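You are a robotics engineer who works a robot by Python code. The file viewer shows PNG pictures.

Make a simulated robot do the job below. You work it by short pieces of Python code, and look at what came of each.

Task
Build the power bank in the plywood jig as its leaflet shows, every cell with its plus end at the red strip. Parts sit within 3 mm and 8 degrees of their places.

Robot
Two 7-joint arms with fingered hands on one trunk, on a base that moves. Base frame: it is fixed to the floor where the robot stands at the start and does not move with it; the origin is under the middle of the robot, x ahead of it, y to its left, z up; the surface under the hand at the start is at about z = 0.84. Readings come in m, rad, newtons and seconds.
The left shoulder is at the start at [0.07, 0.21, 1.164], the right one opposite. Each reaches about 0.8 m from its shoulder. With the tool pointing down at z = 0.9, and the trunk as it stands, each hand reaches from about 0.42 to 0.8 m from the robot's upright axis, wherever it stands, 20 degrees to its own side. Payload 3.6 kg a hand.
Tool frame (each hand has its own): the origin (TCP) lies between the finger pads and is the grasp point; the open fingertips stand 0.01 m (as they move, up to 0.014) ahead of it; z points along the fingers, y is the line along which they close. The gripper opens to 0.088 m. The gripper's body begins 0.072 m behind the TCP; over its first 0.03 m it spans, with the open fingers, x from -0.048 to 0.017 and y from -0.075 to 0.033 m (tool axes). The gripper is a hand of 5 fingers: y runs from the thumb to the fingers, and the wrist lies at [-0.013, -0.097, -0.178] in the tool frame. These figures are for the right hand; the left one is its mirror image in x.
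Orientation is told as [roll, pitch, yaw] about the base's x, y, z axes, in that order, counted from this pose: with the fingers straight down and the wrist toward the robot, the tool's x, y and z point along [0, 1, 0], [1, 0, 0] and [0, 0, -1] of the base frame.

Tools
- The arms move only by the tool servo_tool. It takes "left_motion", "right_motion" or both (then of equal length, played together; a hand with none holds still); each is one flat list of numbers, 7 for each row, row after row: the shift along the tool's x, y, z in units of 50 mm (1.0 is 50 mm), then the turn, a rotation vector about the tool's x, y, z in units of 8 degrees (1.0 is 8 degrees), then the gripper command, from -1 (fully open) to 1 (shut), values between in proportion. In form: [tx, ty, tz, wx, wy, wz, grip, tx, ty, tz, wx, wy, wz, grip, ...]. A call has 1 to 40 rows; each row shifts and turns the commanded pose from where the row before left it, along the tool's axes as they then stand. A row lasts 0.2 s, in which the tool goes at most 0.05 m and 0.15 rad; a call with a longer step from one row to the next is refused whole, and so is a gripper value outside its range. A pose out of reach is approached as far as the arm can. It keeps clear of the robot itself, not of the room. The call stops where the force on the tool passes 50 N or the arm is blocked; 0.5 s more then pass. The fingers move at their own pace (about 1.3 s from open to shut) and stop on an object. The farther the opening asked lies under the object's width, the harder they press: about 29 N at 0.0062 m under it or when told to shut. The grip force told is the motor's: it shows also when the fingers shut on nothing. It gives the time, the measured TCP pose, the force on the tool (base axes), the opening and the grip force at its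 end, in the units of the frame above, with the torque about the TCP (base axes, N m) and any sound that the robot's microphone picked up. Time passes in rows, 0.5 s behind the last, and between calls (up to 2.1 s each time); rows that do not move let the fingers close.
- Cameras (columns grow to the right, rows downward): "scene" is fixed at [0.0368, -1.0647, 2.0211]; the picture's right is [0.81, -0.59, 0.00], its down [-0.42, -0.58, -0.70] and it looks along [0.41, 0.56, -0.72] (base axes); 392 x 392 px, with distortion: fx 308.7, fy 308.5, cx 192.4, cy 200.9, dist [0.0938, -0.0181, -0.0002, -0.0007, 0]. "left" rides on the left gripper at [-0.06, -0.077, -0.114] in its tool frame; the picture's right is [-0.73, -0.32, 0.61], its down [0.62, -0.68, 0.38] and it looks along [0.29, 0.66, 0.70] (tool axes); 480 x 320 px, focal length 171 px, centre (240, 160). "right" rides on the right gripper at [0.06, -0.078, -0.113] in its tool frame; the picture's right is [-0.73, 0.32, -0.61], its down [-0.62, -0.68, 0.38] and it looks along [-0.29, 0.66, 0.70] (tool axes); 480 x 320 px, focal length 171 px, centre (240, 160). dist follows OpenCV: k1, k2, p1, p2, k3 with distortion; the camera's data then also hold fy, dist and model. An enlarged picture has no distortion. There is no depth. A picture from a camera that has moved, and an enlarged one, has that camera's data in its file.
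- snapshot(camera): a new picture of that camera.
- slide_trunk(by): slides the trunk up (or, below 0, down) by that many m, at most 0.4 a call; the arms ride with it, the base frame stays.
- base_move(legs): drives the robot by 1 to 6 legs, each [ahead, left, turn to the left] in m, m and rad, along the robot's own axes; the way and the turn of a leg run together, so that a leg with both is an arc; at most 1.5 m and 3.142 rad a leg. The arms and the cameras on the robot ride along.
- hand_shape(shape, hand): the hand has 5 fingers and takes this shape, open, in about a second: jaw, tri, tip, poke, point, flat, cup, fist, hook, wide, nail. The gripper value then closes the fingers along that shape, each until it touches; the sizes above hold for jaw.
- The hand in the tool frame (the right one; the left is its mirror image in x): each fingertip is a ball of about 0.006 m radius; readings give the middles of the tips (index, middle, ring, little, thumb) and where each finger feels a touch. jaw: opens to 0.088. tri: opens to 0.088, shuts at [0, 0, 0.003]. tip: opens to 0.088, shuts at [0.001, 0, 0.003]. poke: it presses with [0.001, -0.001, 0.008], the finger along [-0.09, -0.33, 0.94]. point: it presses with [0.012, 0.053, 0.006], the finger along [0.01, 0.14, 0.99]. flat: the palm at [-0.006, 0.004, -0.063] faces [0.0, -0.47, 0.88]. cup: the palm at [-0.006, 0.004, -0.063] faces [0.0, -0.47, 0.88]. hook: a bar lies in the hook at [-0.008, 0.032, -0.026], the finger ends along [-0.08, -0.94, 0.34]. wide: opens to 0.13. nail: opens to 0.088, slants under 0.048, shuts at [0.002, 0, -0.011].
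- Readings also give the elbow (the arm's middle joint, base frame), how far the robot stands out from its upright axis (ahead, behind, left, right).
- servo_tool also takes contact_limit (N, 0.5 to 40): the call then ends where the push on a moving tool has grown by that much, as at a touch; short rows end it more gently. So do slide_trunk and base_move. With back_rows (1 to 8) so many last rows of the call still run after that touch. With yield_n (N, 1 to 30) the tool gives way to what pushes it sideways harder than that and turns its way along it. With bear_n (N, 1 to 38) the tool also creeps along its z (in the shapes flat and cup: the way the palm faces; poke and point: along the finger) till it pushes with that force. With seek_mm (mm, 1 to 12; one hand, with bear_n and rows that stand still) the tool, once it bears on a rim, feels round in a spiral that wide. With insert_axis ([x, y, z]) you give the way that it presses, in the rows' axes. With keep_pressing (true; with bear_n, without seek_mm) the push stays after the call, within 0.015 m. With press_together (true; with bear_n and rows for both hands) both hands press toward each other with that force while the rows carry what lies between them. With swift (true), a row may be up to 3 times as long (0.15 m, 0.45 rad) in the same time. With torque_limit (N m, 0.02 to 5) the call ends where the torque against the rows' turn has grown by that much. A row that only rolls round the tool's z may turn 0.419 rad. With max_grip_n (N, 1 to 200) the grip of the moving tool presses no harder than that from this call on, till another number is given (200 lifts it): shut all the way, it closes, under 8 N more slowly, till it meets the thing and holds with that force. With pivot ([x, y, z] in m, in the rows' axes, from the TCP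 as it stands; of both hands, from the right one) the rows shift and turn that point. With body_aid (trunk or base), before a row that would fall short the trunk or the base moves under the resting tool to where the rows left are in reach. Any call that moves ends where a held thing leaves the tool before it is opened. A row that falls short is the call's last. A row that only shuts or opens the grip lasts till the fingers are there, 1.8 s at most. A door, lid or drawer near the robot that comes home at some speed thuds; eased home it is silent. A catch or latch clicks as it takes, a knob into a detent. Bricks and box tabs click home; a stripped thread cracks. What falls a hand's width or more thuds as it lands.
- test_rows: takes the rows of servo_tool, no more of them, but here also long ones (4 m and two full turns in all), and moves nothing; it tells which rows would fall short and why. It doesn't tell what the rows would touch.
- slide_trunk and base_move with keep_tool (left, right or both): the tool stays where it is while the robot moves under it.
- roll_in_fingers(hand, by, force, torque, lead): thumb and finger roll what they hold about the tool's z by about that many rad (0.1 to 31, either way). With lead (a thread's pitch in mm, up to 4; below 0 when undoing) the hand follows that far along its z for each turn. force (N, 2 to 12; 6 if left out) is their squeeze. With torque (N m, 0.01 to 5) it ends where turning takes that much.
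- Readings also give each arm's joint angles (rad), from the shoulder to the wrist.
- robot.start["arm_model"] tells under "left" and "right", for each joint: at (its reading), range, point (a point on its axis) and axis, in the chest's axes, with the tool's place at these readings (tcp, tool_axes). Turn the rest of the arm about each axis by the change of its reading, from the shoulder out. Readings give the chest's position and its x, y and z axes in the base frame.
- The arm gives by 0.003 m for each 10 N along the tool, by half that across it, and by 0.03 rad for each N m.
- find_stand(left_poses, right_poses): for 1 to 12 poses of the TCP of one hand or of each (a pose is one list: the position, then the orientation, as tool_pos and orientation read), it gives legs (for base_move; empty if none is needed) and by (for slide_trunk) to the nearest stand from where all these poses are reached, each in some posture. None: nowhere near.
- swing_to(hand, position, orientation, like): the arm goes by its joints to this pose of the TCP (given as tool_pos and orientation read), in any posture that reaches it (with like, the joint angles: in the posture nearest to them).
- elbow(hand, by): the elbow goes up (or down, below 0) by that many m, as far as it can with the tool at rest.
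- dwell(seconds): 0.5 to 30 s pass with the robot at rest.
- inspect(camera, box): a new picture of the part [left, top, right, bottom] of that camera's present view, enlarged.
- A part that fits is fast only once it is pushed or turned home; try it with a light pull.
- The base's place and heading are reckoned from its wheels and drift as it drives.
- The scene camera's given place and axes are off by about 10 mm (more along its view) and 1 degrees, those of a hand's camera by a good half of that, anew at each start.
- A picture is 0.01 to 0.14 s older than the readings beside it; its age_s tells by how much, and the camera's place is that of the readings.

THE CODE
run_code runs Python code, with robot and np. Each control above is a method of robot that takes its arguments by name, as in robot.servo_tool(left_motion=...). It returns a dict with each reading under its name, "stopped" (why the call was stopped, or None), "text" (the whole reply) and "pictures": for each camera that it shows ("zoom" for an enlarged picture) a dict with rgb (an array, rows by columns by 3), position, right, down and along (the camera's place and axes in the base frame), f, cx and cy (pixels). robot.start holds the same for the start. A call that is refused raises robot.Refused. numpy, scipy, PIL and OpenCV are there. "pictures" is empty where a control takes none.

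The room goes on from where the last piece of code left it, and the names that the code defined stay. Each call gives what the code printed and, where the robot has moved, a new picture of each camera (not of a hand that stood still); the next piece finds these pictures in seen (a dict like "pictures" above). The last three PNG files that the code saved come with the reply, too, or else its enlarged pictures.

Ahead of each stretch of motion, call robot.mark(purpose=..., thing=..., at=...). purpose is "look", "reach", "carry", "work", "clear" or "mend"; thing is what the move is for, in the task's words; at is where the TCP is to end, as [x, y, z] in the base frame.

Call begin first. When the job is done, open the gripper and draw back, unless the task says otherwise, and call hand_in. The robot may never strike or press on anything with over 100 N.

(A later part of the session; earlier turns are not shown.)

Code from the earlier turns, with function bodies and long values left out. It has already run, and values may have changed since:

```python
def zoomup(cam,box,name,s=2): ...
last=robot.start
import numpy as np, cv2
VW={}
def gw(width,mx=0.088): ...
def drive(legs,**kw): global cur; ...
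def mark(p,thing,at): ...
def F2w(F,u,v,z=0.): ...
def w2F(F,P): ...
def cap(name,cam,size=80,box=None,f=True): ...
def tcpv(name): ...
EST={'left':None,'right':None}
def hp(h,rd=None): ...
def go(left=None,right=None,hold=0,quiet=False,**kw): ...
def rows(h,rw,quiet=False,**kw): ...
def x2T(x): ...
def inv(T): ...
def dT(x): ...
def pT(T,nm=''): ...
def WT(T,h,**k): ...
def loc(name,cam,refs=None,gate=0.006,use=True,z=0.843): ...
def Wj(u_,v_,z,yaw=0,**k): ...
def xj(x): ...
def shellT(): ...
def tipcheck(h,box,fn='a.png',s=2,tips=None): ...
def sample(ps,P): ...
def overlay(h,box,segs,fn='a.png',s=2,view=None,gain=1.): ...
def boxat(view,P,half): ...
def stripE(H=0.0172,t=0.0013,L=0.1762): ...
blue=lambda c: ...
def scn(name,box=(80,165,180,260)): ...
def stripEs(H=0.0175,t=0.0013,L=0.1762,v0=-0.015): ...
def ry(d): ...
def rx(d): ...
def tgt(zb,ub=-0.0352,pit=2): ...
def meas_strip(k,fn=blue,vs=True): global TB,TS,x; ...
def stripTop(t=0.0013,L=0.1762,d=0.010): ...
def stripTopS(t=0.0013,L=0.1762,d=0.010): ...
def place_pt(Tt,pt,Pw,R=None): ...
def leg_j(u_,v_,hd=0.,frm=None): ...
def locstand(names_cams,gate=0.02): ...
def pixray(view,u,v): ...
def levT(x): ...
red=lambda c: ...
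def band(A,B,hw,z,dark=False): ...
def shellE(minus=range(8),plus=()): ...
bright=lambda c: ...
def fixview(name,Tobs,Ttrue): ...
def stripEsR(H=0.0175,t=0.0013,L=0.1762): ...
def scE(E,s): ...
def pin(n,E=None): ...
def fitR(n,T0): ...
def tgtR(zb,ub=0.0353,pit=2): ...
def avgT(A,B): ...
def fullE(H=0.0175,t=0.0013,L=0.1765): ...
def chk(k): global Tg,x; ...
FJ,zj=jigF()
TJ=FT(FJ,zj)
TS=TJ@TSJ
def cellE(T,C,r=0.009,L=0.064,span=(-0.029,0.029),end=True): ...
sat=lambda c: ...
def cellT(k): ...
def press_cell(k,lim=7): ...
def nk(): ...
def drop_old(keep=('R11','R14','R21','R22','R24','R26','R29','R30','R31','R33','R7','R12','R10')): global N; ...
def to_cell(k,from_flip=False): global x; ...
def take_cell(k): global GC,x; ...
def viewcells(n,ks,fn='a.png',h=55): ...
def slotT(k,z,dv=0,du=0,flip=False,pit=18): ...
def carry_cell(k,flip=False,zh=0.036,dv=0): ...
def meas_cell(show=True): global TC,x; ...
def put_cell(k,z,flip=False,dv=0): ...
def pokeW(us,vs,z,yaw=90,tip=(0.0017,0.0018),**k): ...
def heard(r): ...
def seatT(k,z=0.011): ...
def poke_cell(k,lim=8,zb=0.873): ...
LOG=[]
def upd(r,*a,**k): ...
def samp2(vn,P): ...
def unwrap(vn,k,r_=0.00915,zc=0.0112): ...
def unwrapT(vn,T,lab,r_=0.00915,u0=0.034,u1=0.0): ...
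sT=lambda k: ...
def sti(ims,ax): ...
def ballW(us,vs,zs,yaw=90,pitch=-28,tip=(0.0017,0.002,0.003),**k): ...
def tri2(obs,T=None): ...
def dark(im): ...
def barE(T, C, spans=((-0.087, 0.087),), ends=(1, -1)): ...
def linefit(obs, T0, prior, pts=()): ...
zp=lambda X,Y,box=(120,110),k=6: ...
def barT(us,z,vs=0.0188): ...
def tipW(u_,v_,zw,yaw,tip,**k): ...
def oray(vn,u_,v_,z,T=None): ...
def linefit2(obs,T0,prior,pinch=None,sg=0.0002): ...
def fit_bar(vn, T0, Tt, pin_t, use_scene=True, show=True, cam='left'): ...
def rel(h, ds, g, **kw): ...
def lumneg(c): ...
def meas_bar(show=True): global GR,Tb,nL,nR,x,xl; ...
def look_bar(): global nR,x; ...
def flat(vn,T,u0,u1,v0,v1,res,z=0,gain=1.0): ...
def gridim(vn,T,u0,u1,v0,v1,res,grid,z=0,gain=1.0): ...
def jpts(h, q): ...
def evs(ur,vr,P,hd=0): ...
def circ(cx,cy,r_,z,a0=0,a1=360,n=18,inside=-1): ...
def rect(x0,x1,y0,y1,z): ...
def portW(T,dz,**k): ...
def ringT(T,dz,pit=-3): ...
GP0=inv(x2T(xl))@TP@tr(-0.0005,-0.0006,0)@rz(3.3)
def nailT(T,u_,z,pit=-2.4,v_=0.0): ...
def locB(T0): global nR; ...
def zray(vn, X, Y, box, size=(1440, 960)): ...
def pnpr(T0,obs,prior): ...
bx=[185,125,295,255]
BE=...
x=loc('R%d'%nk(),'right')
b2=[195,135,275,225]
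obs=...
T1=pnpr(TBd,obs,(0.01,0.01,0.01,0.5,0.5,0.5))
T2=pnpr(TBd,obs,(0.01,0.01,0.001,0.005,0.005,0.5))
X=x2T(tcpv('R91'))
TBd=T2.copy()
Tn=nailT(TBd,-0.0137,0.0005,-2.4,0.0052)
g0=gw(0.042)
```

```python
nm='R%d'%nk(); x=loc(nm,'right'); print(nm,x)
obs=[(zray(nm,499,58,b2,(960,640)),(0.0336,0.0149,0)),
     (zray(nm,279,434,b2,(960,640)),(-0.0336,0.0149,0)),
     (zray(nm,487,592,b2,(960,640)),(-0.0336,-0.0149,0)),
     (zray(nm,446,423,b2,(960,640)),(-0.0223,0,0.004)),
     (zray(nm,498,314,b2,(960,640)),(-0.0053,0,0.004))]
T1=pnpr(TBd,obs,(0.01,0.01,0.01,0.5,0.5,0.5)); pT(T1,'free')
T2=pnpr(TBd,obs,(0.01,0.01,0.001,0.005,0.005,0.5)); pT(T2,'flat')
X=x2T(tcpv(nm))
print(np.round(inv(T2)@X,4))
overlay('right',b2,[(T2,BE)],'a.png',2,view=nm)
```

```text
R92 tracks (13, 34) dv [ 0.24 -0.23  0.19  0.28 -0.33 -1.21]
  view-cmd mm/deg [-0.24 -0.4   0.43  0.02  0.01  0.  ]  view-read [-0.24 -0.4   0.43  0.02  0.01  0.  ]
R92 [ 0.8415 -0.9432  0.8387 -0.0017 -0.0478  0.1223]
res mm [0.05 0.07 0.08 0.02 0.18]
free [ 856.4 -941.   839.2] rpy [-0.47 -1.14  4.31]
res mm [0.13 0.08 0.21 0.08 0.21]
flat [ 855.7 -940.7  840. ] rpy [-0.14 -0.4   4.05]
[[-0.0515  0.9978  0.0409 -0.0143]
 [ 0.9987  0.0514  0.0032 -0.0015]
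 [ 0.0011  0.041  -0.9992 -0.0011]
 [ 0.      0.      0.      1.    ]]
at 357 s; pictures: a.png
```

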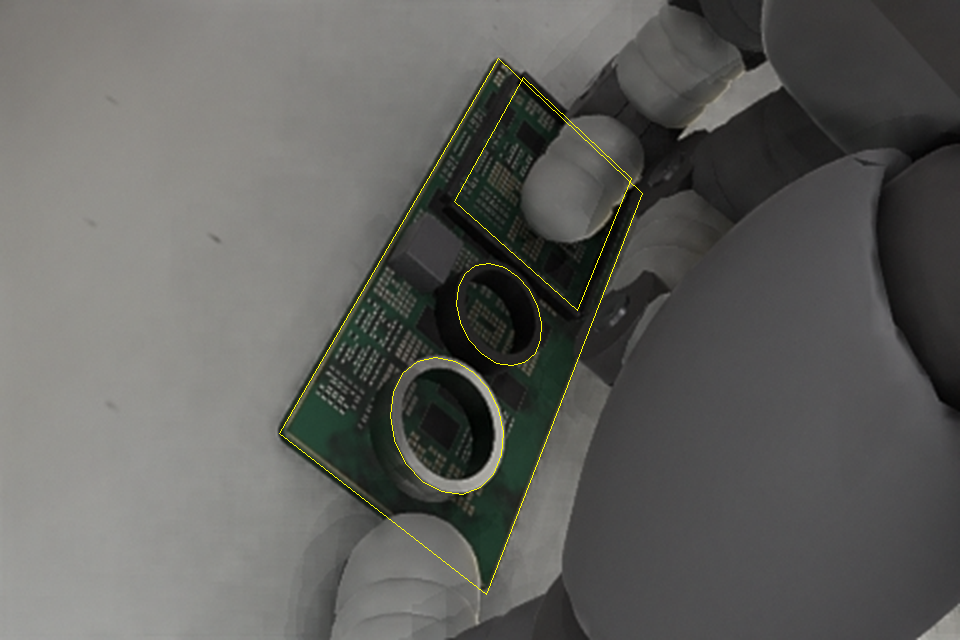

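```python
TBd=T2.copy(); EST['right']=x
Tn=nailT(TBd,-0.0137,-0.0022,-2.4,0.0052)
r=go(right=[WT(Tn,'right',g=g0,v=0.006,b=0.001)])
r=rows('right',[[0,0,0,0,0,0,g0]]*4,bear_n=3.5)
nm='R%d'%nk(); cap(nm,'right',box=bx); VW[nm]['dv']=VW['R92']['dv'].copy()
X=x2T(tcpv(nm)); print(np.round(inv(TBd)@X,4))
overlay('right',b2,[(TBd,BE)],'a.png',2,view=nm)
```

```text
stopped: None | t 358.5 ['right_touch: [-, -, -, -, [-0.0031, -0.0229, -0.0036]]', "right joints allow a turn about the tool's z of: [0.0, 0.0]"]
  right [ 0.8427 -0.9363  0.8365] [ 0.   -2.52  4.03] F [0.4, -0.8, 1.1] T [0.01, 0.01, -0.01] w 0.0414 gf 0.0 mrg 0.69 
  err mm/deg right [ 0.99  0.27 -1.15  0.14  0.28 -0.03]
stopped: None | t 359.7 ['right_mean force: [0.03, -0.16, 2.44]', 'right_touch: [[0.0033, 0.0256, -0.0046], -, -, -, [-0.003, -0.0241, -0.0041]]', "right joints allow a turn about the tool's z of: [0.0, 0.0]"]
  right [ 0.8432 -0.9355  0.8372] [ 0.   -2.52  4.03] F [-0.6, 0.1, 3.3] T [0.0, 0.07, -0.01] w 0.0427 gf 0.1 mrg 0.70 
[[ 0.0007  0.9993  0.0365 -0.0127]
 [ 1.     -0.0008  0.0023  0.0049]
 [ 0.0023  0.0365 -0.9993 -0.0036]
 [ 0.      0.      0.      1.    ]]
at 360 s; pictures: scene, right, a.png
```

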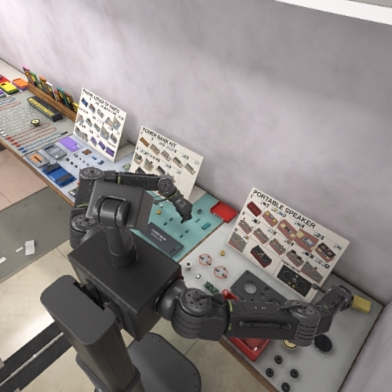

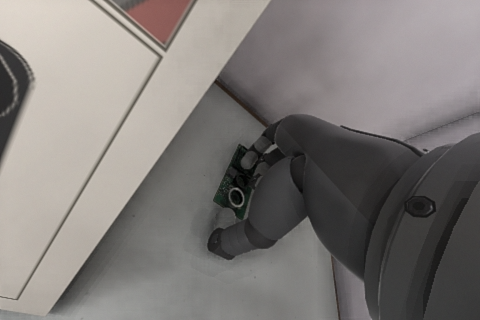

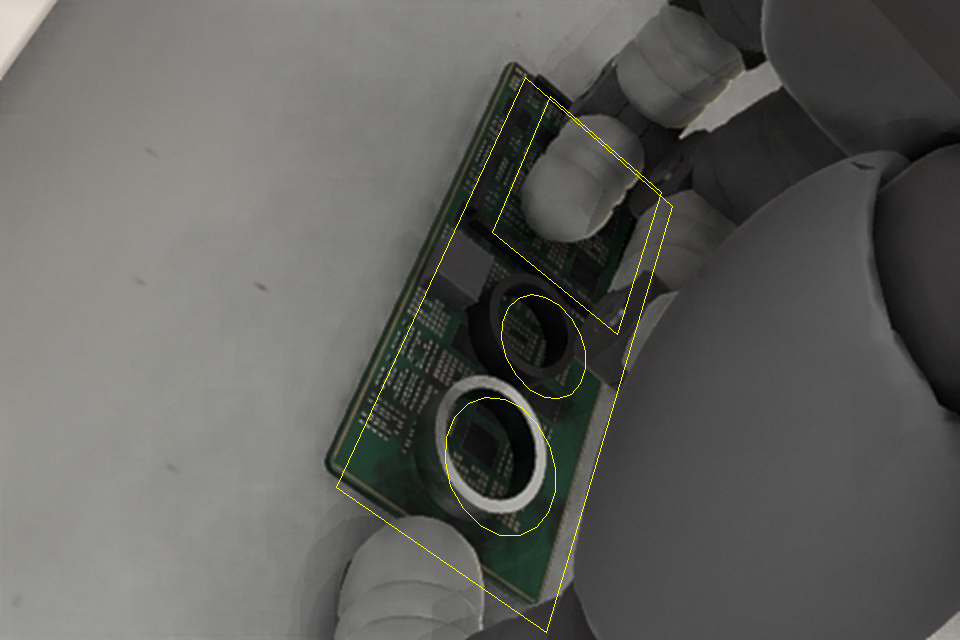

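```python
def bfit(nm,pts,T0,box=b2,size=(960,640),flat_=True):
    MP=dict(fl=(0.0336,0.0149,0),nl=(-0.0336,0.0149,0),nr=(-0.0336,-0.0149,0),fr=(0.0336,-0.0149,0),w=(-0.0223,0,0.004),k=(-0.0053,0,0.004))
    obs=[(zray(nm,p[0],p[1],box,size),MP[k]) for k,p in pts.items()]
    T_=pnpr(T0,obs,(0.02,0.02,0.003,0.01,0.01,0.5) if flat_ else (0.03,0.03,0.03,0.5,0.5,0.5))
    X=x2T(tcpv(nm)); G=inv(X)@T_
    print('hand in board',np.round(inv(G)[:3,3]*1000,1),' board in hand',np.round(G[:3,3]*1000,1),'axes',np.round(G[:3,:3],3).tolist())
    return T_,G
T3,G3=bfit(nm,dict(fl=(512,62),nl=(325,466),nr=(539,607),w=(490,444),k=(533,327)),TBd)
T4_,G4=bfit(nm,dict(fl=(512,62),nl=(325,466),nr=(539,607),w=(490,444),k=(533,327)),TBd,flat_=False)
overlay('right',b2,[(T3,BE)],'a.png',2,view=nm)
```

```text
res mm [0.05 0.22 0.24 0.12 0.23]
hand in board [-14.5   3.1  -2.8]  board in hand [-2.9 14.7 -2.3] axes [[0.014, 1.0, 0.007], [0.999, -0.014, 0.036], [0.036, 0.007, -0.999]]
res mm [0.1  0.19 0.15 0.14 0.24]
hand in board [-14.7   3.3  -2.5]  board in hand [-3.  14.8 -2.2] axes [[0.014, 1.0, 0.02], [0.999, -0.015, 0.03], [0.031, 0.02, -0.999]]
at 360 s; pictures: a.png
```

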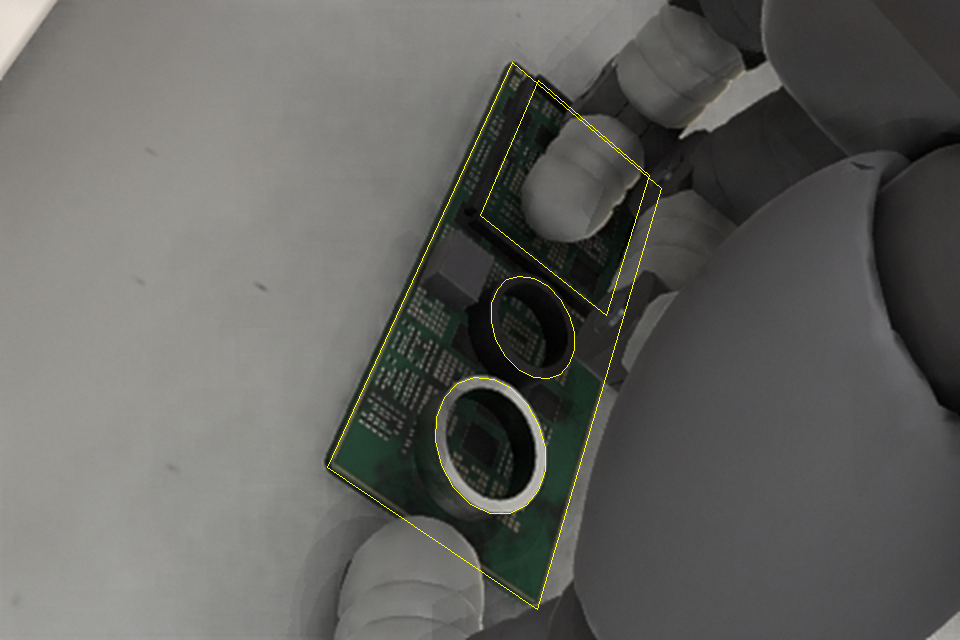

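```python
r=rows('right',[[0,0,-0.0018/0.05,0,0,0,g0],[0.0012/0.05,0,-0.0004/0.05,0,0,0,g0],[0.0013/0.05,0,0,0,0,0,g0],[0,0,0.0008/0.05,0,0,0,g0]])
r=rows('right',[[0,0,0,0,0,0,g0]]*4,bear_n=3.5)
nm='R%d'%nk(); cap(nm,'right',box=bx); VW[nm]['dv']=VW['R92']['dv'].copy()
zoomup('right',b2,'z.png',2)
```

```text
stopped: None | t 360.9 ['right_touch: [-, -, -, -, [-0.0033, -0.0242, -0.0037]]', "right joints allow a turn about the tool's z of: [0.0, 0.0]"]
  right [ 0.841  -0.9336  0.837 ] [ 0.   -2.52  4.03] F [-0.5, -0.2, 1.1] T [-0.02, 0.0, 0.01] w 0.0427 gf 0.0 mrg 0.69 
stopped: None | t 362.3 ['right_mean force: [0.24, -0.54, 2.66]', 'right_touch: [[0.0028, 0.0245, -0.0039], -, -, -, [-0.0021, -0.0236, -0.0047]]', "right joints allow a turn about the tool's z of: [0.0, 0.0]"]
  right [ 0.8412 -0.9332  0.8367] [ 0.06 -2.58  4.14] F [-0.3, -0.2, 4.8] T [-0.01, 0.03, 0.04] w 0.0423 gf 0.1 mrg 0.70
at 362 s; pictures: scene, z.png
```

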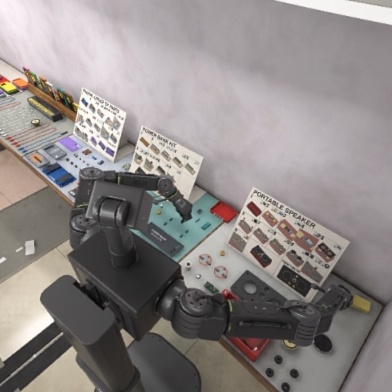

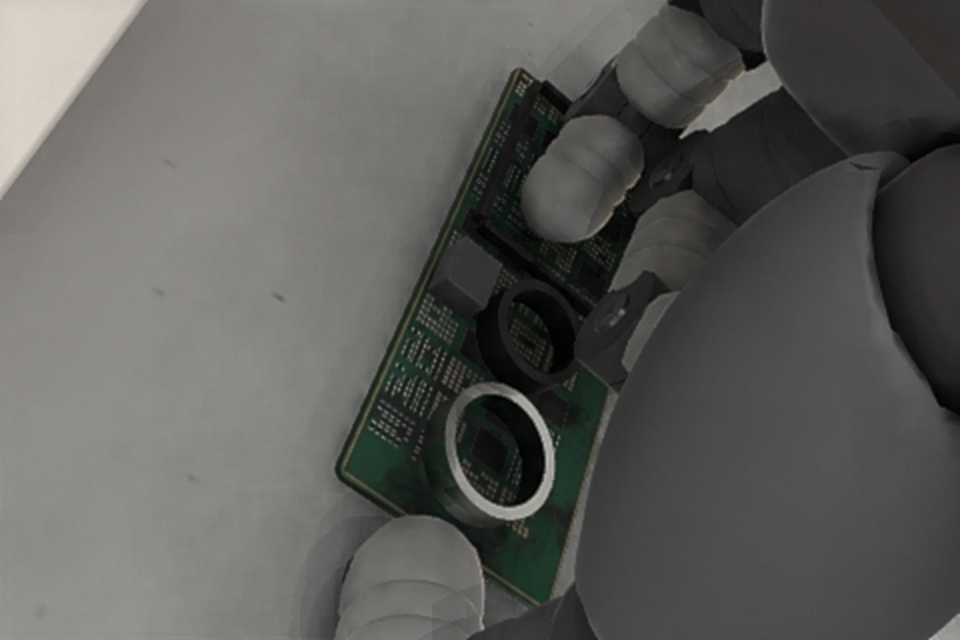

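```python
T3,G3=bfit(nm,dict(fl=(517,67),nl=(334,471),nr=(546,611),w=(499,451),k=(540,332)),TBd)
overlay('right',b2,[(T3,BE)],'a.png',2,view=nm)
```

```text
res mm [0.09 0.29 0.28 0.34 0.23]
hand in board [-14.6   4.3  -2.7]  board in hand [-4.1 14.8 -2.1] axes [[0.016, 1.0, 0.005], [0.999, -0.016, 0.037], [0.037, 0.005, -0.999]]
at 362 s; pictures: a.png
```

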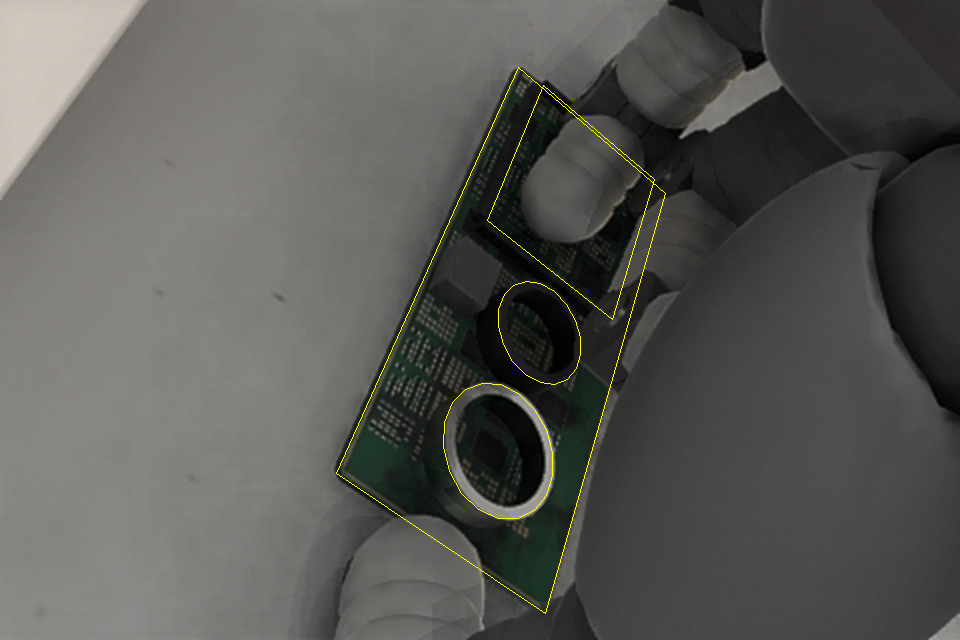

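```python
r=rows('right',[[0,0,0,0,0,0,1]],bear_n=3,max_grip_n=5)
p=hp('right')[:3]+[0,0,0.02]
mark('carry','green board',p)
r=rows('right',[[0,0,-0.004/0.05,0,0,0,1],[0,0,-0.008/0.05,0,0,0,1],[0,0,-0.008/0.05,0,0,0,1]])
nm='R%d'%nk(); cap(nm,'right',box=bx)
zoomup('right',b2,'z.png',2)
```

```text
stopped: None | t 363.4 ['right_touch: [[-0.0004, 0.0181, -0.0051], -, -, -, [-0.0018, -0.0215, -0.0044]]', "right joints allow a turn about the tool's z of: [0.0, 0.0]"]
  right [ 0.8415 -0.9326  0.8368] [-0.06 -2.58  4.14] F [-1.2, 0.0, 3.0] T [0.01, -0.03, 0.01] w 0.034 gf 5.2 mrg 0.69 
stopped: None | t 364.6 ['right_touch: [[-0.0023, 0.0184, -0.0043], -, -, -, [-0.0019, -0.0197, -0.005]]', "right joints allow a turn about the tool's z of: [0.0, 0.0]"]
  right [ 0.842  -0.9347  0.8545] [-0.06 -2.58  4.14] F [0.0, 0.0, -0.7] T [0.02, -0.02, 0.0] w 0.0319 gf 5.1 mrg 0.65
at 365 s; pictures: scene, right, z.png
```

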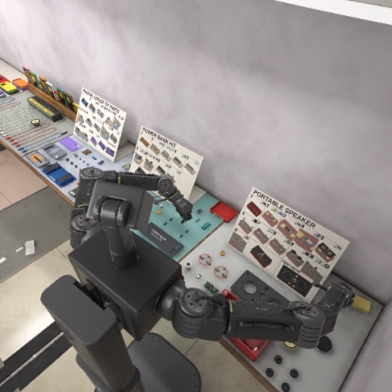

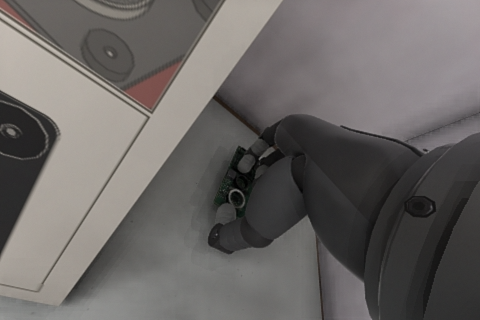

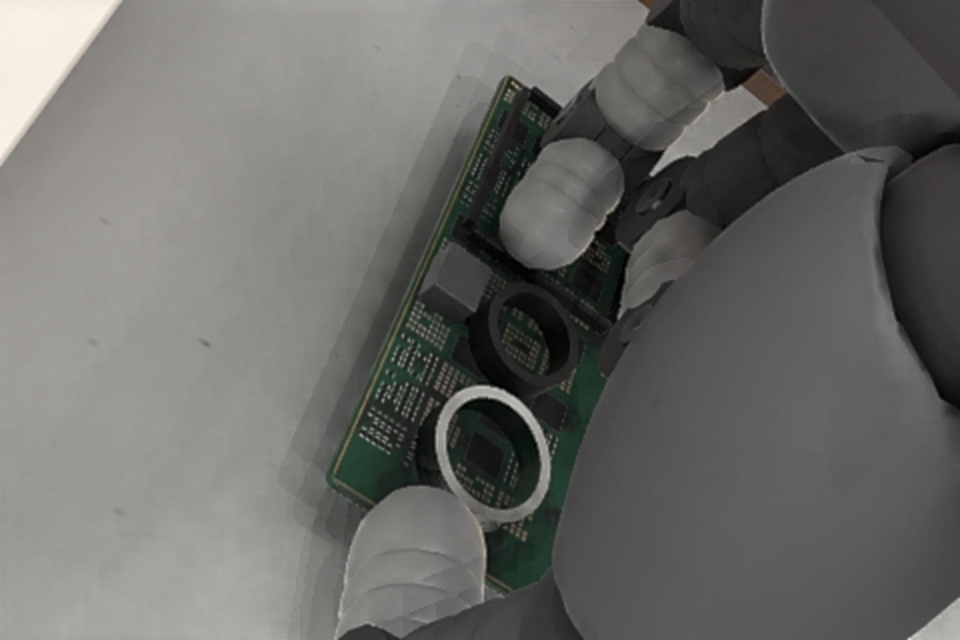

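```python
Xc=x2T(tcpv(nm))
T3,G3=bfit(nm,dict(fl=(508,74),nl=(325,480),w=(492,453),k=(532,335)),Xc@G3,flat_=False)
mark('carry','green board',F2w(FJ,0.25,-0.975,0.98))
r=go(right=[Wj(0.352,-1.023,0.91,-2,pitch=-3,g=1,v=0.02,b=0.02)])
nm='R%d'%nk(); cap(nm,'right',box=bx)
zoomup('right',b2,'z.png',2)
```

```text
res mm [0.01 0.02 0.06 0.05]
hand in board [-12.6   3.4  -3.7]  board in hand [-3.1 12.8 -3.1] axes [[0.009, 0.999, 0.046], [0.998, -0.012, 0.058], [0.059, 0.045, -0.997]]
stopped: None | t 366.1 ['right_touch: [[-0.002, 0.0188, -0.0048], -, -, -, [-0.0019, -0.0203, -0.0044]]', "right joints allow a turn about the tool's z of: [0.0, 0.0]"]
  right [ 0.8295 -0.9419  0.9097] [-0.17 -2.92  7.98] F [0.5, 0.0, 0.2] T [0.01, -0.03, 0.01] w 0.0319 gf 5.0 mrg 0.68 
  err mm/deg right [-1.12  0.96 -0.3  -0.17  0.08 -0.49]
at 366 s; pictures: scene, right, z.png
```

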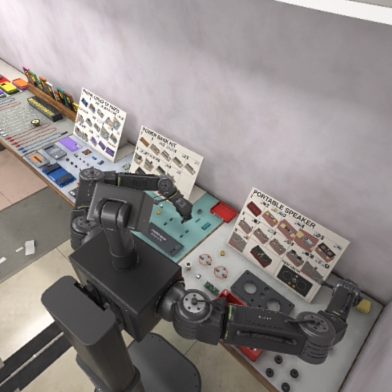

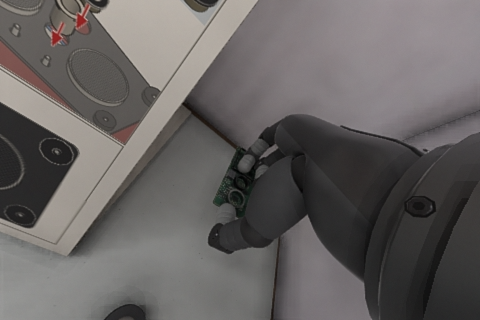

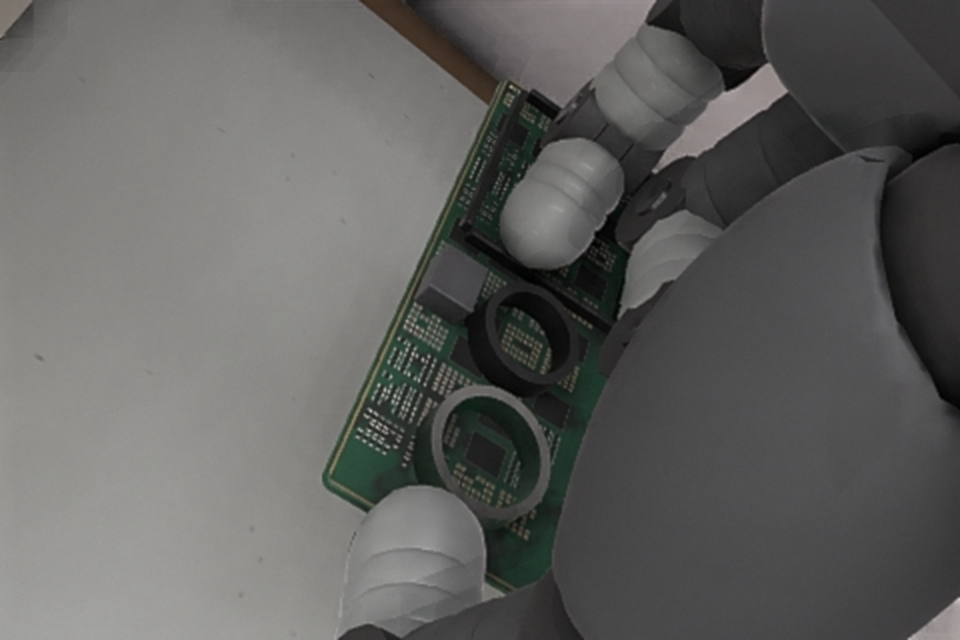

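```python
Xc=x2T(tcpv(nm))
T5,G5=bfit(nm,dict(fl=(504,79),nl=(321,484),w=(490,453),k=(530,336)),Xc@G3,flat_=False)
print(np.degrees(np.arcsin(G3[2,1])),np.degrees(np.arcsin(G5[2,1])))
overlay('right',b2,[(T5,BE)],'a.png',2,view=nm)
```

```text
res mm [0.02 0.03 0.1  0.08]
hand in board [-12.5   3.7  -3.2]  board in hand [-3.3 12.8 -2.8] axes [[0.008, 0.995, 0.102], [0.998, -0.015, 0.059], [0.06, 0.101, -0.993]]
2.6058842238537427 5.7872412619679725
at 366 s; pictures: a.png
```

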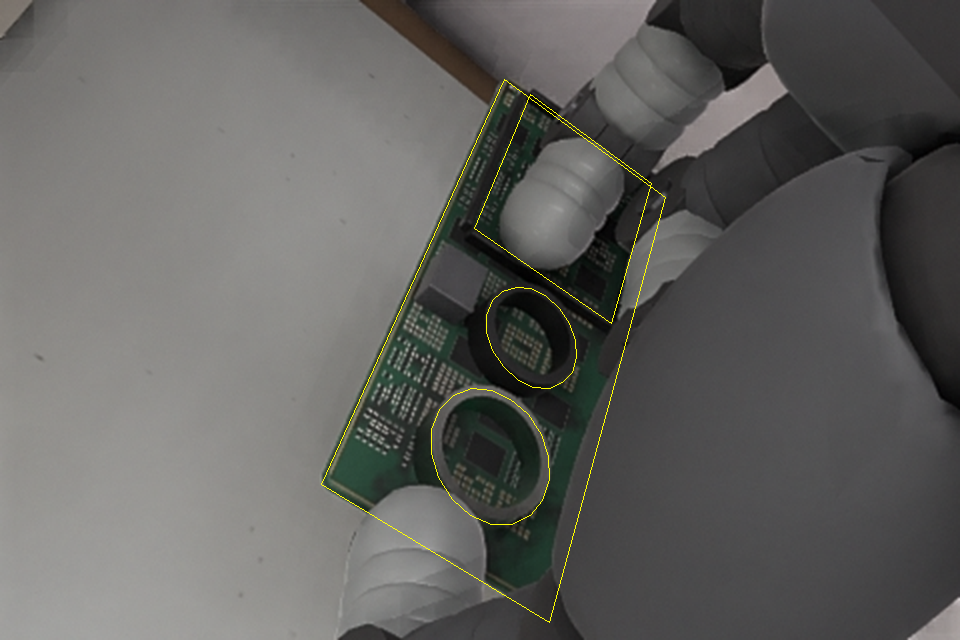

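```python
r=go(right=[Wj(0.25,-0.975,0.98,-3,pitch=-3,g=1,v=0.035,b=0.02)])
nm='R%d'%nk(); cap(nm,'right',box=bx)
zoomup('right',b2,'z.png',2)
```

```text
stopped: None | t 367.9 ['right_touch: [[-0.0021, 0.0191, -0.0062], -, -, -, [-0.0024, -0.0203, -0.0041]]', "right joints allow a turn about the tool's z of: [1.571, -1.745]"]
  right [ 0.7218 -0.9126  0.9822] [-0.34 -3.04  7.35] F [-0.4, 0.6, 0.8] T [0.0, 0.02, -0.01] w 0.0319 gf 4.5 mrg 0.68 
  err mm/deg right [ 0.2   1.54  2.2  -0.34 -0.04 -0.12]
at 368 s; pictures: scene, right, z.png
```

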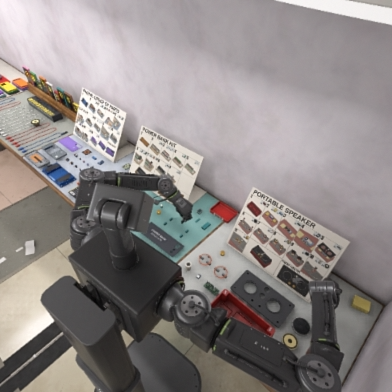

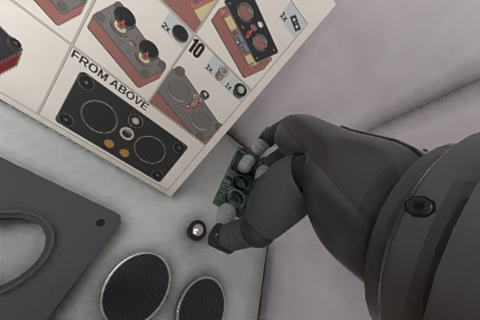

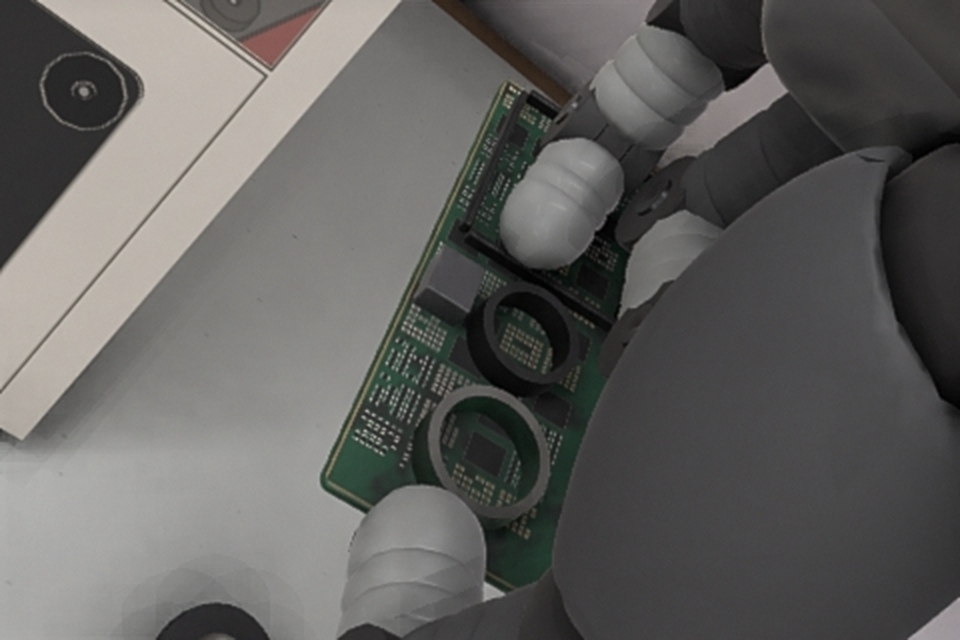

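```python
Xc=x2T(tcpv(nm))
T6,G6=bfit(nm,dict(fl=(503,81),nl=(319,485),w=(488,452),k=(529,336)),Xc@G5,flat_=False)
print('roll',np.degrees(np.arcsin(G6[2,1])))
import cv2
from PIL import Image
def zimg(cam,box):
    p=robot.inspect(camera=cam,box=box)['pictures']['zoom']; return p
pz=zimg('right',b2); print({k:(v.shape if hasattr(v,'shape') and np.ndim(v)>1 else v) for k,v in pz.items()})
ZB=dict(im=pz['rgb'].copy(),G=G6.copy(),view=nm)
print(evs(-0.51,-0.05,[('right','board',0.0,0.0,0.88,0,-3)],0))
pT(TS,'TS'); pT(TJ,'TJ'); print(np.round(inv(TJ)@TS,4)); print(np.round(GP0,4))
print(w2F(FJ,(TS@np.array([0,-0.1083,0.023,1]))[:3]), w2F(FJ,(TS@np.array([0,-0.088,0.023,1]))[:3]))
```

```text
res mm [0.02 0.04 0.12 0.11]
hand in board [-13.    4.   -2.5]  board in hand [-3.5 13.1 -2.3] axes [[0.008, 0.991, 0.132], [0.998, -0.015, 0.053], [0.055, 0.131, -0.99]]
roll 7.530559581225301
{'position': array([ 0.6755, -0.8386,  1.0917]), 'right': array([ 0.4106, -0.663 ,  0.6259]), 'down': array([-0.5437, -0.7291, -0.4156]), 'along': array([ 0.732 , -0.1697, -0.6599]), 'f': 608.4, 'cx': 257.8, 'cy': 88.9, 'age_s': 0.022, 'rgb': (320, 480, 3)}
(-0.51, -0.05, 0) board 0.24
None
TS [298.4  -0.7 847.7] rpy [-0.    0.36 10.46]
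TJ [298.6  -0.8 848.8] rpy [ 0.    0.   10.47]
[[ 1.      0.0001  0.0063 -0.0002]
 [-0.0001  1.      0.0001  0.0001]
 [-0.0063 -0.0001  1.     -0.0011]
 [ 0.      0.      0.      1.    ]]
[[ 0.9823 -0.0567  0.1788 -0.0014]
 [-0.0577 -0.9983 -0.0001  0.0009]
 [ 0.1785 -0.0102 -0.9839 -0.0019]
 [ 0.      0.      0.      1.    ]]
[-0.0001 -0.1082  0.8707] [-0.0001 -0.0879  0.8707]
at 368 s; pictures: 3720_zoom.png
```

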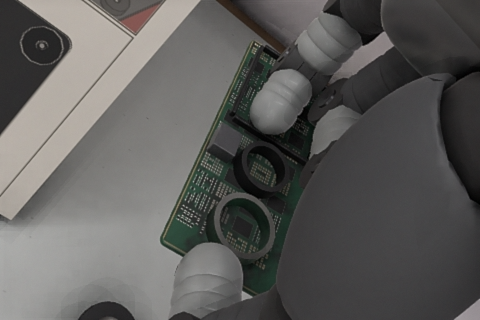

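```python
P=[('left','port',0.0,-0.108,0.872,-90,0,10),('left','portHi',0.0,-0.108,0.90,-90,0,10),('right','board',-0.013,-0.085,0.868,0,-3,10),('right','boardHi',-0.013,-0.085,0.90,0,-3,10),
   ('right','led',0.228,-0.155,0.853,0,-10),('right','ledP',-0.022,-0.088,0.872,0,-5),('left','btn',0.04,0.31,0.85,0,0),('left','btnP',-0.005,-0.088,0.872,-45,0),
   ('right','disp',0.259,-0.289,0.852,-19,-10),('right','dispP',0.019,-0.088,0.868,0,-5),('right','lid',0.09,-0.30,0.845,0,0),('right','lidP',0,0,0.875,0,0),('right','win',0.335,-0.316,0.853,0,-15)]
for s in [(-0.51,-0.05,0),(-0.47,-0.05,0),(-0.47,-0.10,0),(-0.49,-0.13,0),(-0.44,-0.05,0),(-0.46,-0.15,5),(-0.48,0.0,0)]:
    evs(s[0],s[1],P,s[2])
```

```text
(-0.51, -0.05, 0) port 0.70 | portHi 0.72 | board 0.28 | boardHi 0.27 | led 0.61 | ledP 0.19 | btn 0.73 | btnP 0.64 | disp 0.20 | dispP 0.24 | lid 0.62 | lidP 0.26 | win --
(-0.47, -0.05, 0) port 0.64 | portHi 0.67 | board 0.21 | boardHi 0.21 | led 0.63 | ledP 0.15 | btn 0.67 | btnP 0.56 | disp 0.61 | dispP 0.19 | lid 0.57 | lidP 0.25 | win --
(-0.47, -0.1, 0) port 0.66 | portHi 0.68 | board 0.20 | boardHi 0.22 | led 0.59 | ledP 0.18 | btn 0.72 | btnP 0.54 | disp 0.55 | dispP 0.20 | lid 0.48 | lidP 0.24 | win --
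(-0.49, -0.13, 0) port 0.70 | portHi 0.72 | board 0.23 | boardHi 0.24 | led 0.46 | ledP 0.20 | btn 0.70 | btnP 0.59 | disp 0.55 | dispP 0.22 | lid 0.47 | lidP 0.23 | win --
(-0.44, -0.05, 0) port 0.62 | portHi 0.64 | board 0.15 | boardHi 0.17 | led 0.55 | ledP 0.13 | btn 0.55 | btnP 0.51 | disp 0.53 | dispP 0.16 | lid 0.53 | lidP 0.24 | win 0.34
(-0.46, -0.15, 5) port 0.69 | portHi 0.69 | board 0.18 | boardHi 0.21 | led 0.49 | ledP 0.18 | btn 0.69 | btnP 0.53 | disp 0.42 | dispP 0.19 | lid 0.38 | lidP 0.22 | win 0.38
(-0.48, 0.0, 0) port 0.62 | portHi 0.63 | board 0.27 | boardHi 0.26 | led 0.71 | ledP 0.14 | btn 0.61 | btnP 0.55 | disp 0.72 | dispP 0.21 | lid 0.67 | lidP 0.24 | win --
at 368 s; pictures: none, as the robot has not moved
```

```python
mark('carry','port plate and green board',(TS@np.array([0,-0.1083,0.05,1]))[:3])
lg=leg_j(-0.48,-0.01,0); print(lg)
r=drive([lg])
print(last['time_s'])
nR='R%d'%nk()
locstand([(nR,'right'),('L22','left')])
zoomup('right',b2,'z.png',2)
```

```text
[-0.1600252652032329, 0.5605974615420602, -0.08858029896108527]
stopped: None | t 372.1 ['left_touch: [[-0.0068, 0.0033, 0.0027], [0.0069, 0.003, 0.0036], -, -, [0.0003, -0.0043, 0.0029]]', 'right_touch: [[-0.0022, 0.019, -0.006], -, -, -, [-0.0025, -0.0199, -0.0053]]']
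  left [0.293  0.1666 0.9395] [ 10.66   0.17 -80.6 ] F [0.4, -0.7, 0.0] T [0.02, 0.01, 0.01] w 0.0028 gf 9.1 mrg 0.56 
  right [ 0.4034 -0.4493  0.9842] [ 0.06 -2.98  2.59] F [-0.8, 0.7, -0.3] T [-0.02, -0.01, 0.01] w 0.0328 gf 5.3 mrg 0.57 
372.1
R98 (69, 99)
L22 (77, 155)
stand [ -5.9  11.6 -47.5] [array([ 0.8,  0.1, -0.3,  0.2, -0. , -1.8]), array([-0.8, -0.1, -0.1, -0.8, -0.1, -2.1])] base in jig [-0.4783 -0.0041] -0.01
at 372 s; pictures: scene, right, left, z.png
```

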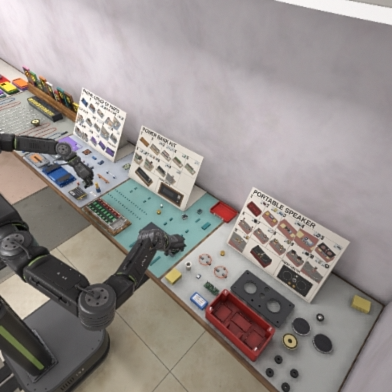

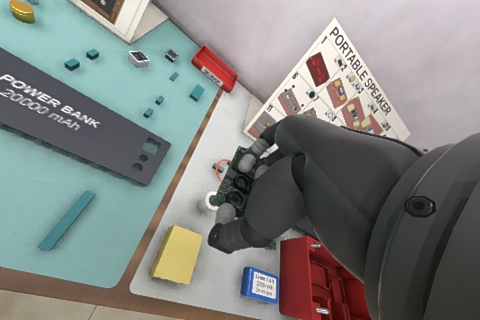

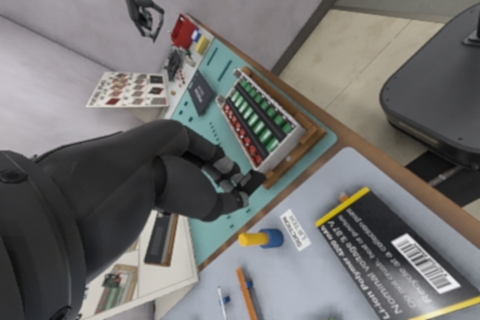

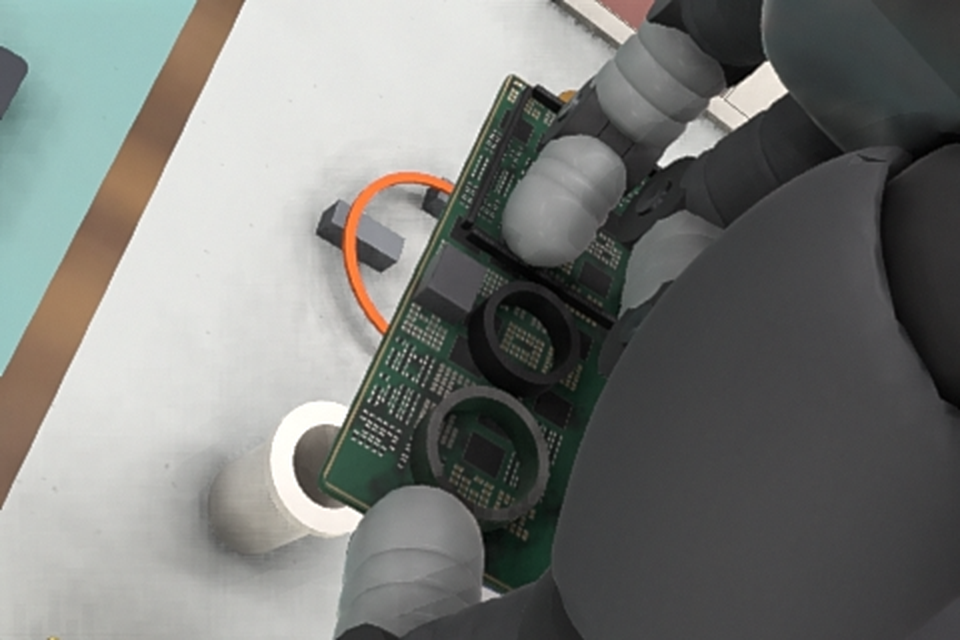

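```python
Xc=x2T(tcpv(nR))
T7,G7=bfit(nR,dict(fl=(511,73),nl=(318,486),w=(486,453),k=(531,335)),Xc@G6,flat_=False)
print('roll',np.degrees(np.arcsin(G7[2,1])))
bl=[205,140,295,220]
def boxE(a,b,z0,z1):
    return rect(-a,a,-b,b,z0)+rect(-a,a,-b,b,z1)+[(np.array([sx*a,sy*b,z0]),np.array([sx*a,sy*b,z1]),np.array([0,0,0.])) for sx in(-1,1) for sy in(-1,1)]
PE=boxE(0.0233,0.00335,0,-0.0168)
XL=x2T(tcpv('L22'))
overlay('left',bl,[(XL@GP0,PE)],'a.png',3,view='L22',gain=1.6)
zoomup('left',bl,'z.png',3)
```

```text
res mm [0.02 0.02 0.1  0.11]
hand in board [-13.8   4.4  -1.6]  board in hand [-3.9 13.9 -2.1] axes [[0.017, 0.991, 0.132], [1.0, -0.018, 0.003], [0.006, 0.132, -0.991]]
roll 7.59120118522608
at 372 s; pictures: a.png, z.png
```

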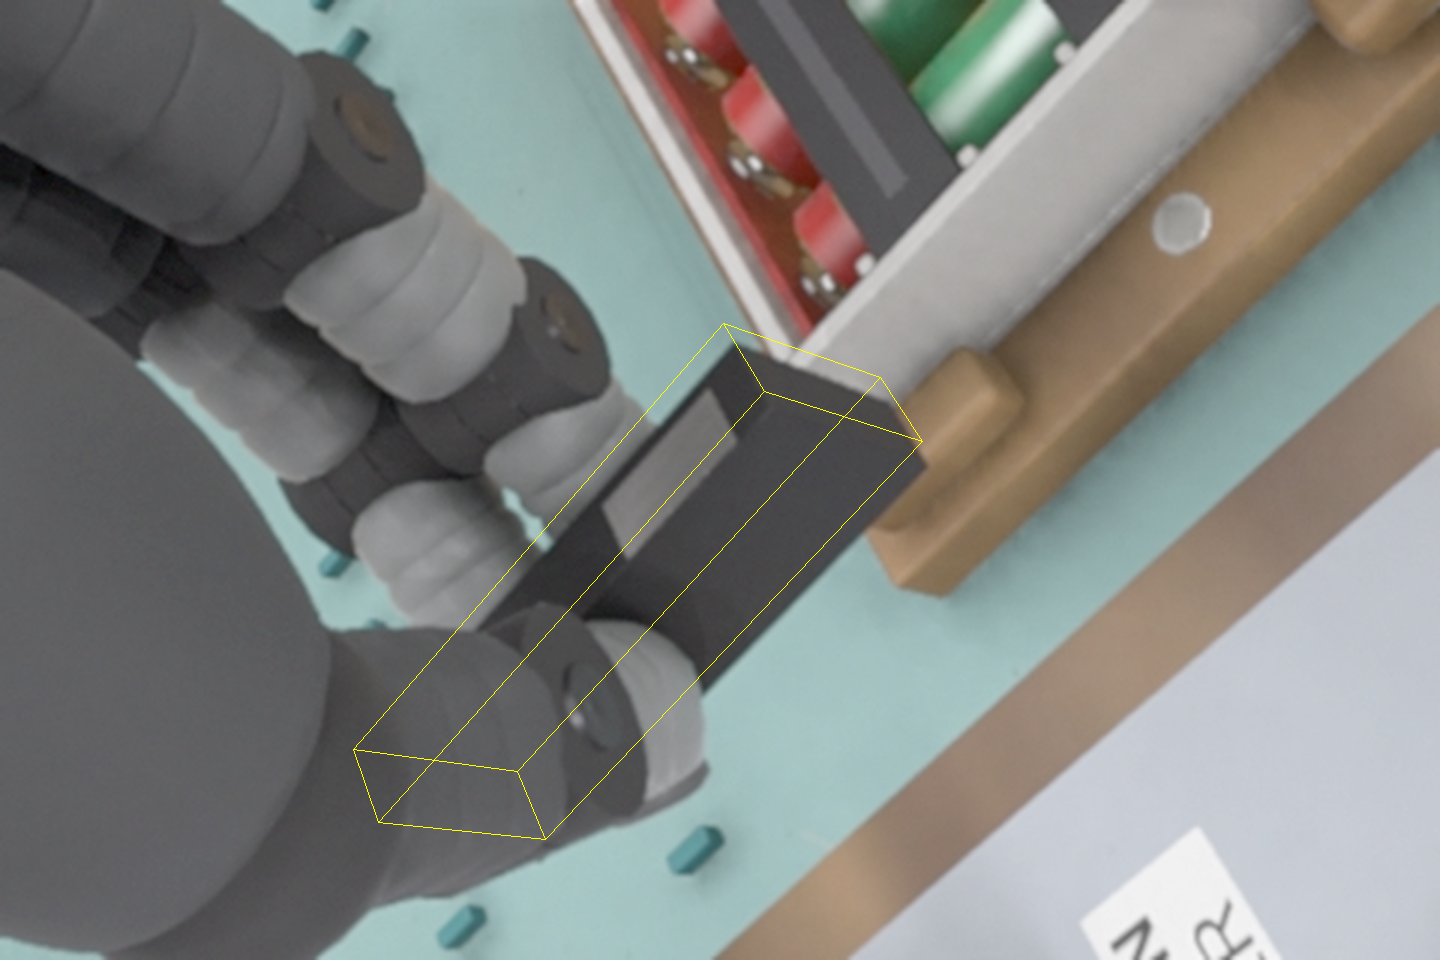

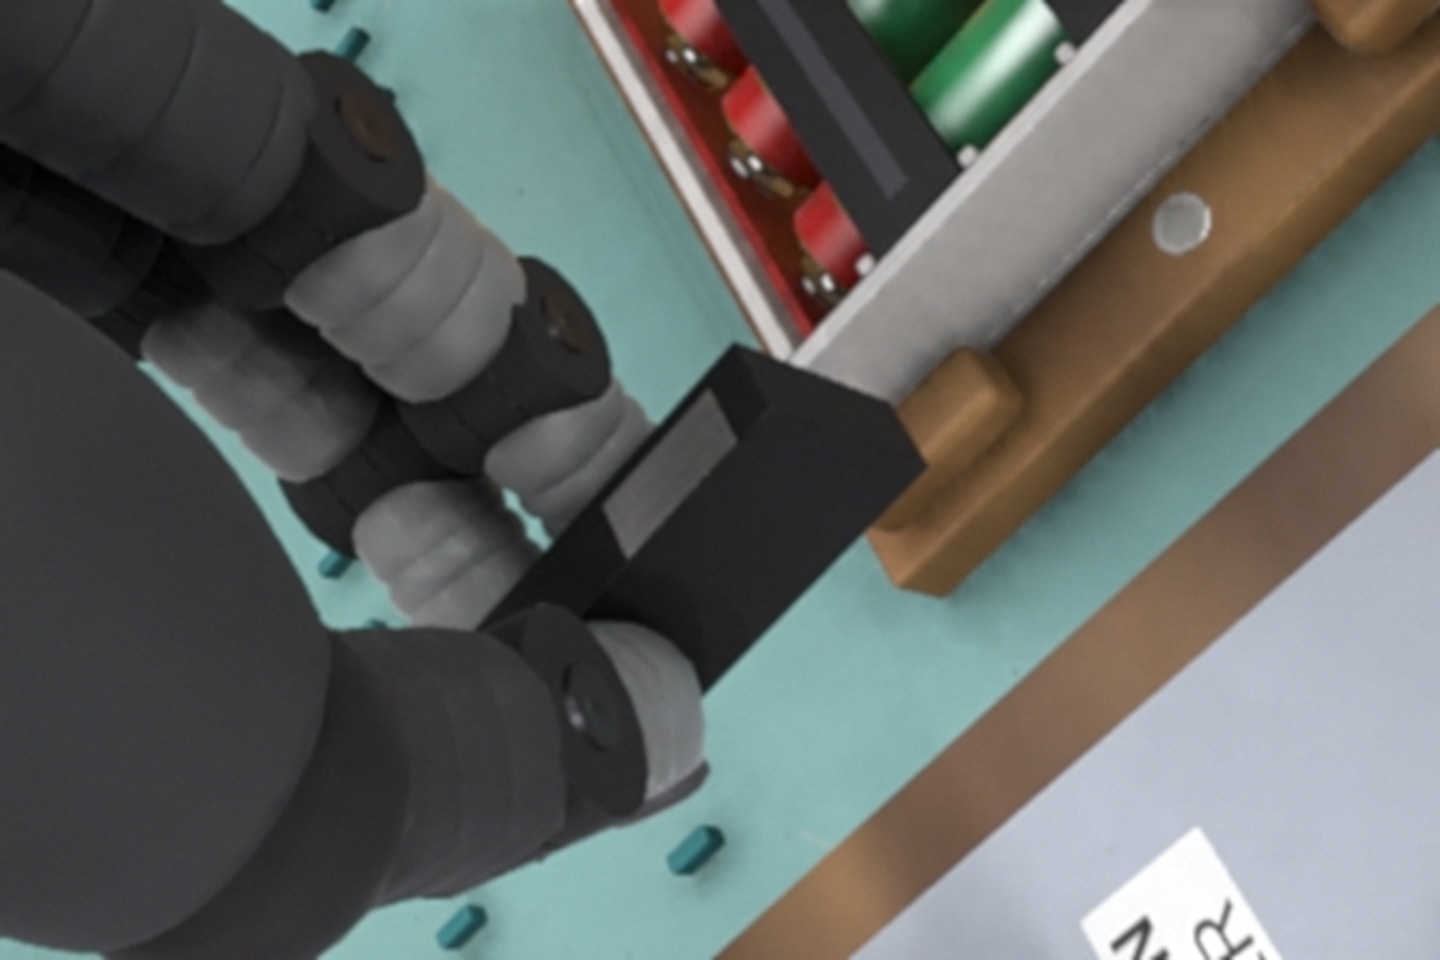

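```python
from scipy.optimize import least_squares
def gfit(T0,pts=(),lines=(),extra=None,prior=(0.01,0.01,0.01,0.2,0.2,0.2),sg=0.0002,verbose=True):
    # pts: [((C,d),P)], lines: [((C,d),A,B)] model coordinates; extra(T)->list of residuals
    def f(p):
        T=T0@dT(p); res=[]
        for (C,d),P in pts:
            q=(T@np.r_[P,1])[:3]-C; res+=list(np.cross(q,d)/sg)
        for (C,d),A,B in lines:
            a=(T@np.r_[A,1])[:3]; b=(T@np.r_[B,1])[:3]; n=np.cross(b-a,d); n/=np.linalg.norm(n); res.append(n@(a-C)/sg)
        if extra: res+=list(extra(T))
        return np.r_[res,p/np.array(prior)]
    s=least_squares(f,np.zeros(6),x_scale=[1e-3]*3+[1e-2]*3)
    if verbose:
        r_=s.fun; n=3*len(pts)
        print('pt res',np.round(np.linalg.norm(r_[:n].reshape(-1,3),axis=1)*sg*1000,2),'line res',np.round(r_[n:n+len(lines)]*sg*1000,2),'extra',np.round(r_[n+len(lines):-6],1))
        cov=np.linalg.inv(s.jac.T@s.jac); print(' sd',np.round(np.sqrt(np.diag(cov))*[1000,1000,1000,57.3,57.3,57.3],2))
    return T0@dT(s.x)
a_,b_,h_=0.0233,0.00335,0.0168
Z=lambda X,Y:zray('L22',X,Y,bl)
pts=[(Z(735,342),(-a_,-b_,0)),(Z(772,408),(-a_,b_,0)),(Z(892,402),(-a_,-b_,-h_)),(Z(927,465),(-a_,b_,-h_))]
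lines=[(Z(487,617),(-a_,-b_,0),(a_,-b_,0)),(Z(590,610),(-a_,b_,0),(a_,b_,0)),(Z(706,690),(-a_,b_,-h_),(a_,b_,-h_))]
Tp=gfit(XL@GP0,pts,lines)
G=inv(XL)@Tp; print(np.round(G,4))
def ex(T):
    Gi=inv(T)@XL
    return [((Gi@np.array([-0.0068,0.003,0.003,1]))[1]+b_)/0.0006,((Gi@np.array([0.0069,0.0028,0.0035,1]))[1]+b_)/0.0006,((Gi@np.array([0.0003,-0.0042,0.0025,1]))[1]-b_)/0.0006]
Tp=gfit(XL@GP0,pts,lines,ex)
GP=inv(XL)@Tp; print(np.round(GP,4))
overlay('left',bl,[(Tp,PE)],'a.png',3,view='L22',gain=1.8)
```

```text
pt res [0.06 0.08 0.17 0.13] line res [ 0.06 -0.21  0.07] extra []
 sd [0.9  1.56 1.88 0.94 0.78 0.72]
[[ 0.9843 -0.0405  0.1715 -0.    ]
 [-0.0477 -0.9981  0.0385  0.0022]
 [ 0.1697 -0.046  -0.9844  0.0016]
 [ 0.      0.      0.      1.    ]]
pt res [0.08 0.16 0.26 0.24] line res [-0.1  -0.12  0.2 ] extra [ 0.4 -0.4  0.7]
 sd [0.24 0.34 0.44 0.67 0.65 0.63]
[[ 0.9858 -0.0522  0.1597 -0.0011]
 [-0.0561 -0.9982  0.0197 -0.0003]
 [ 0.1584 -0.0283 -0.987  -0.0017]
 [ 0.      0.      0.      1.    ]]
at 372 s; pictures: a.png
```

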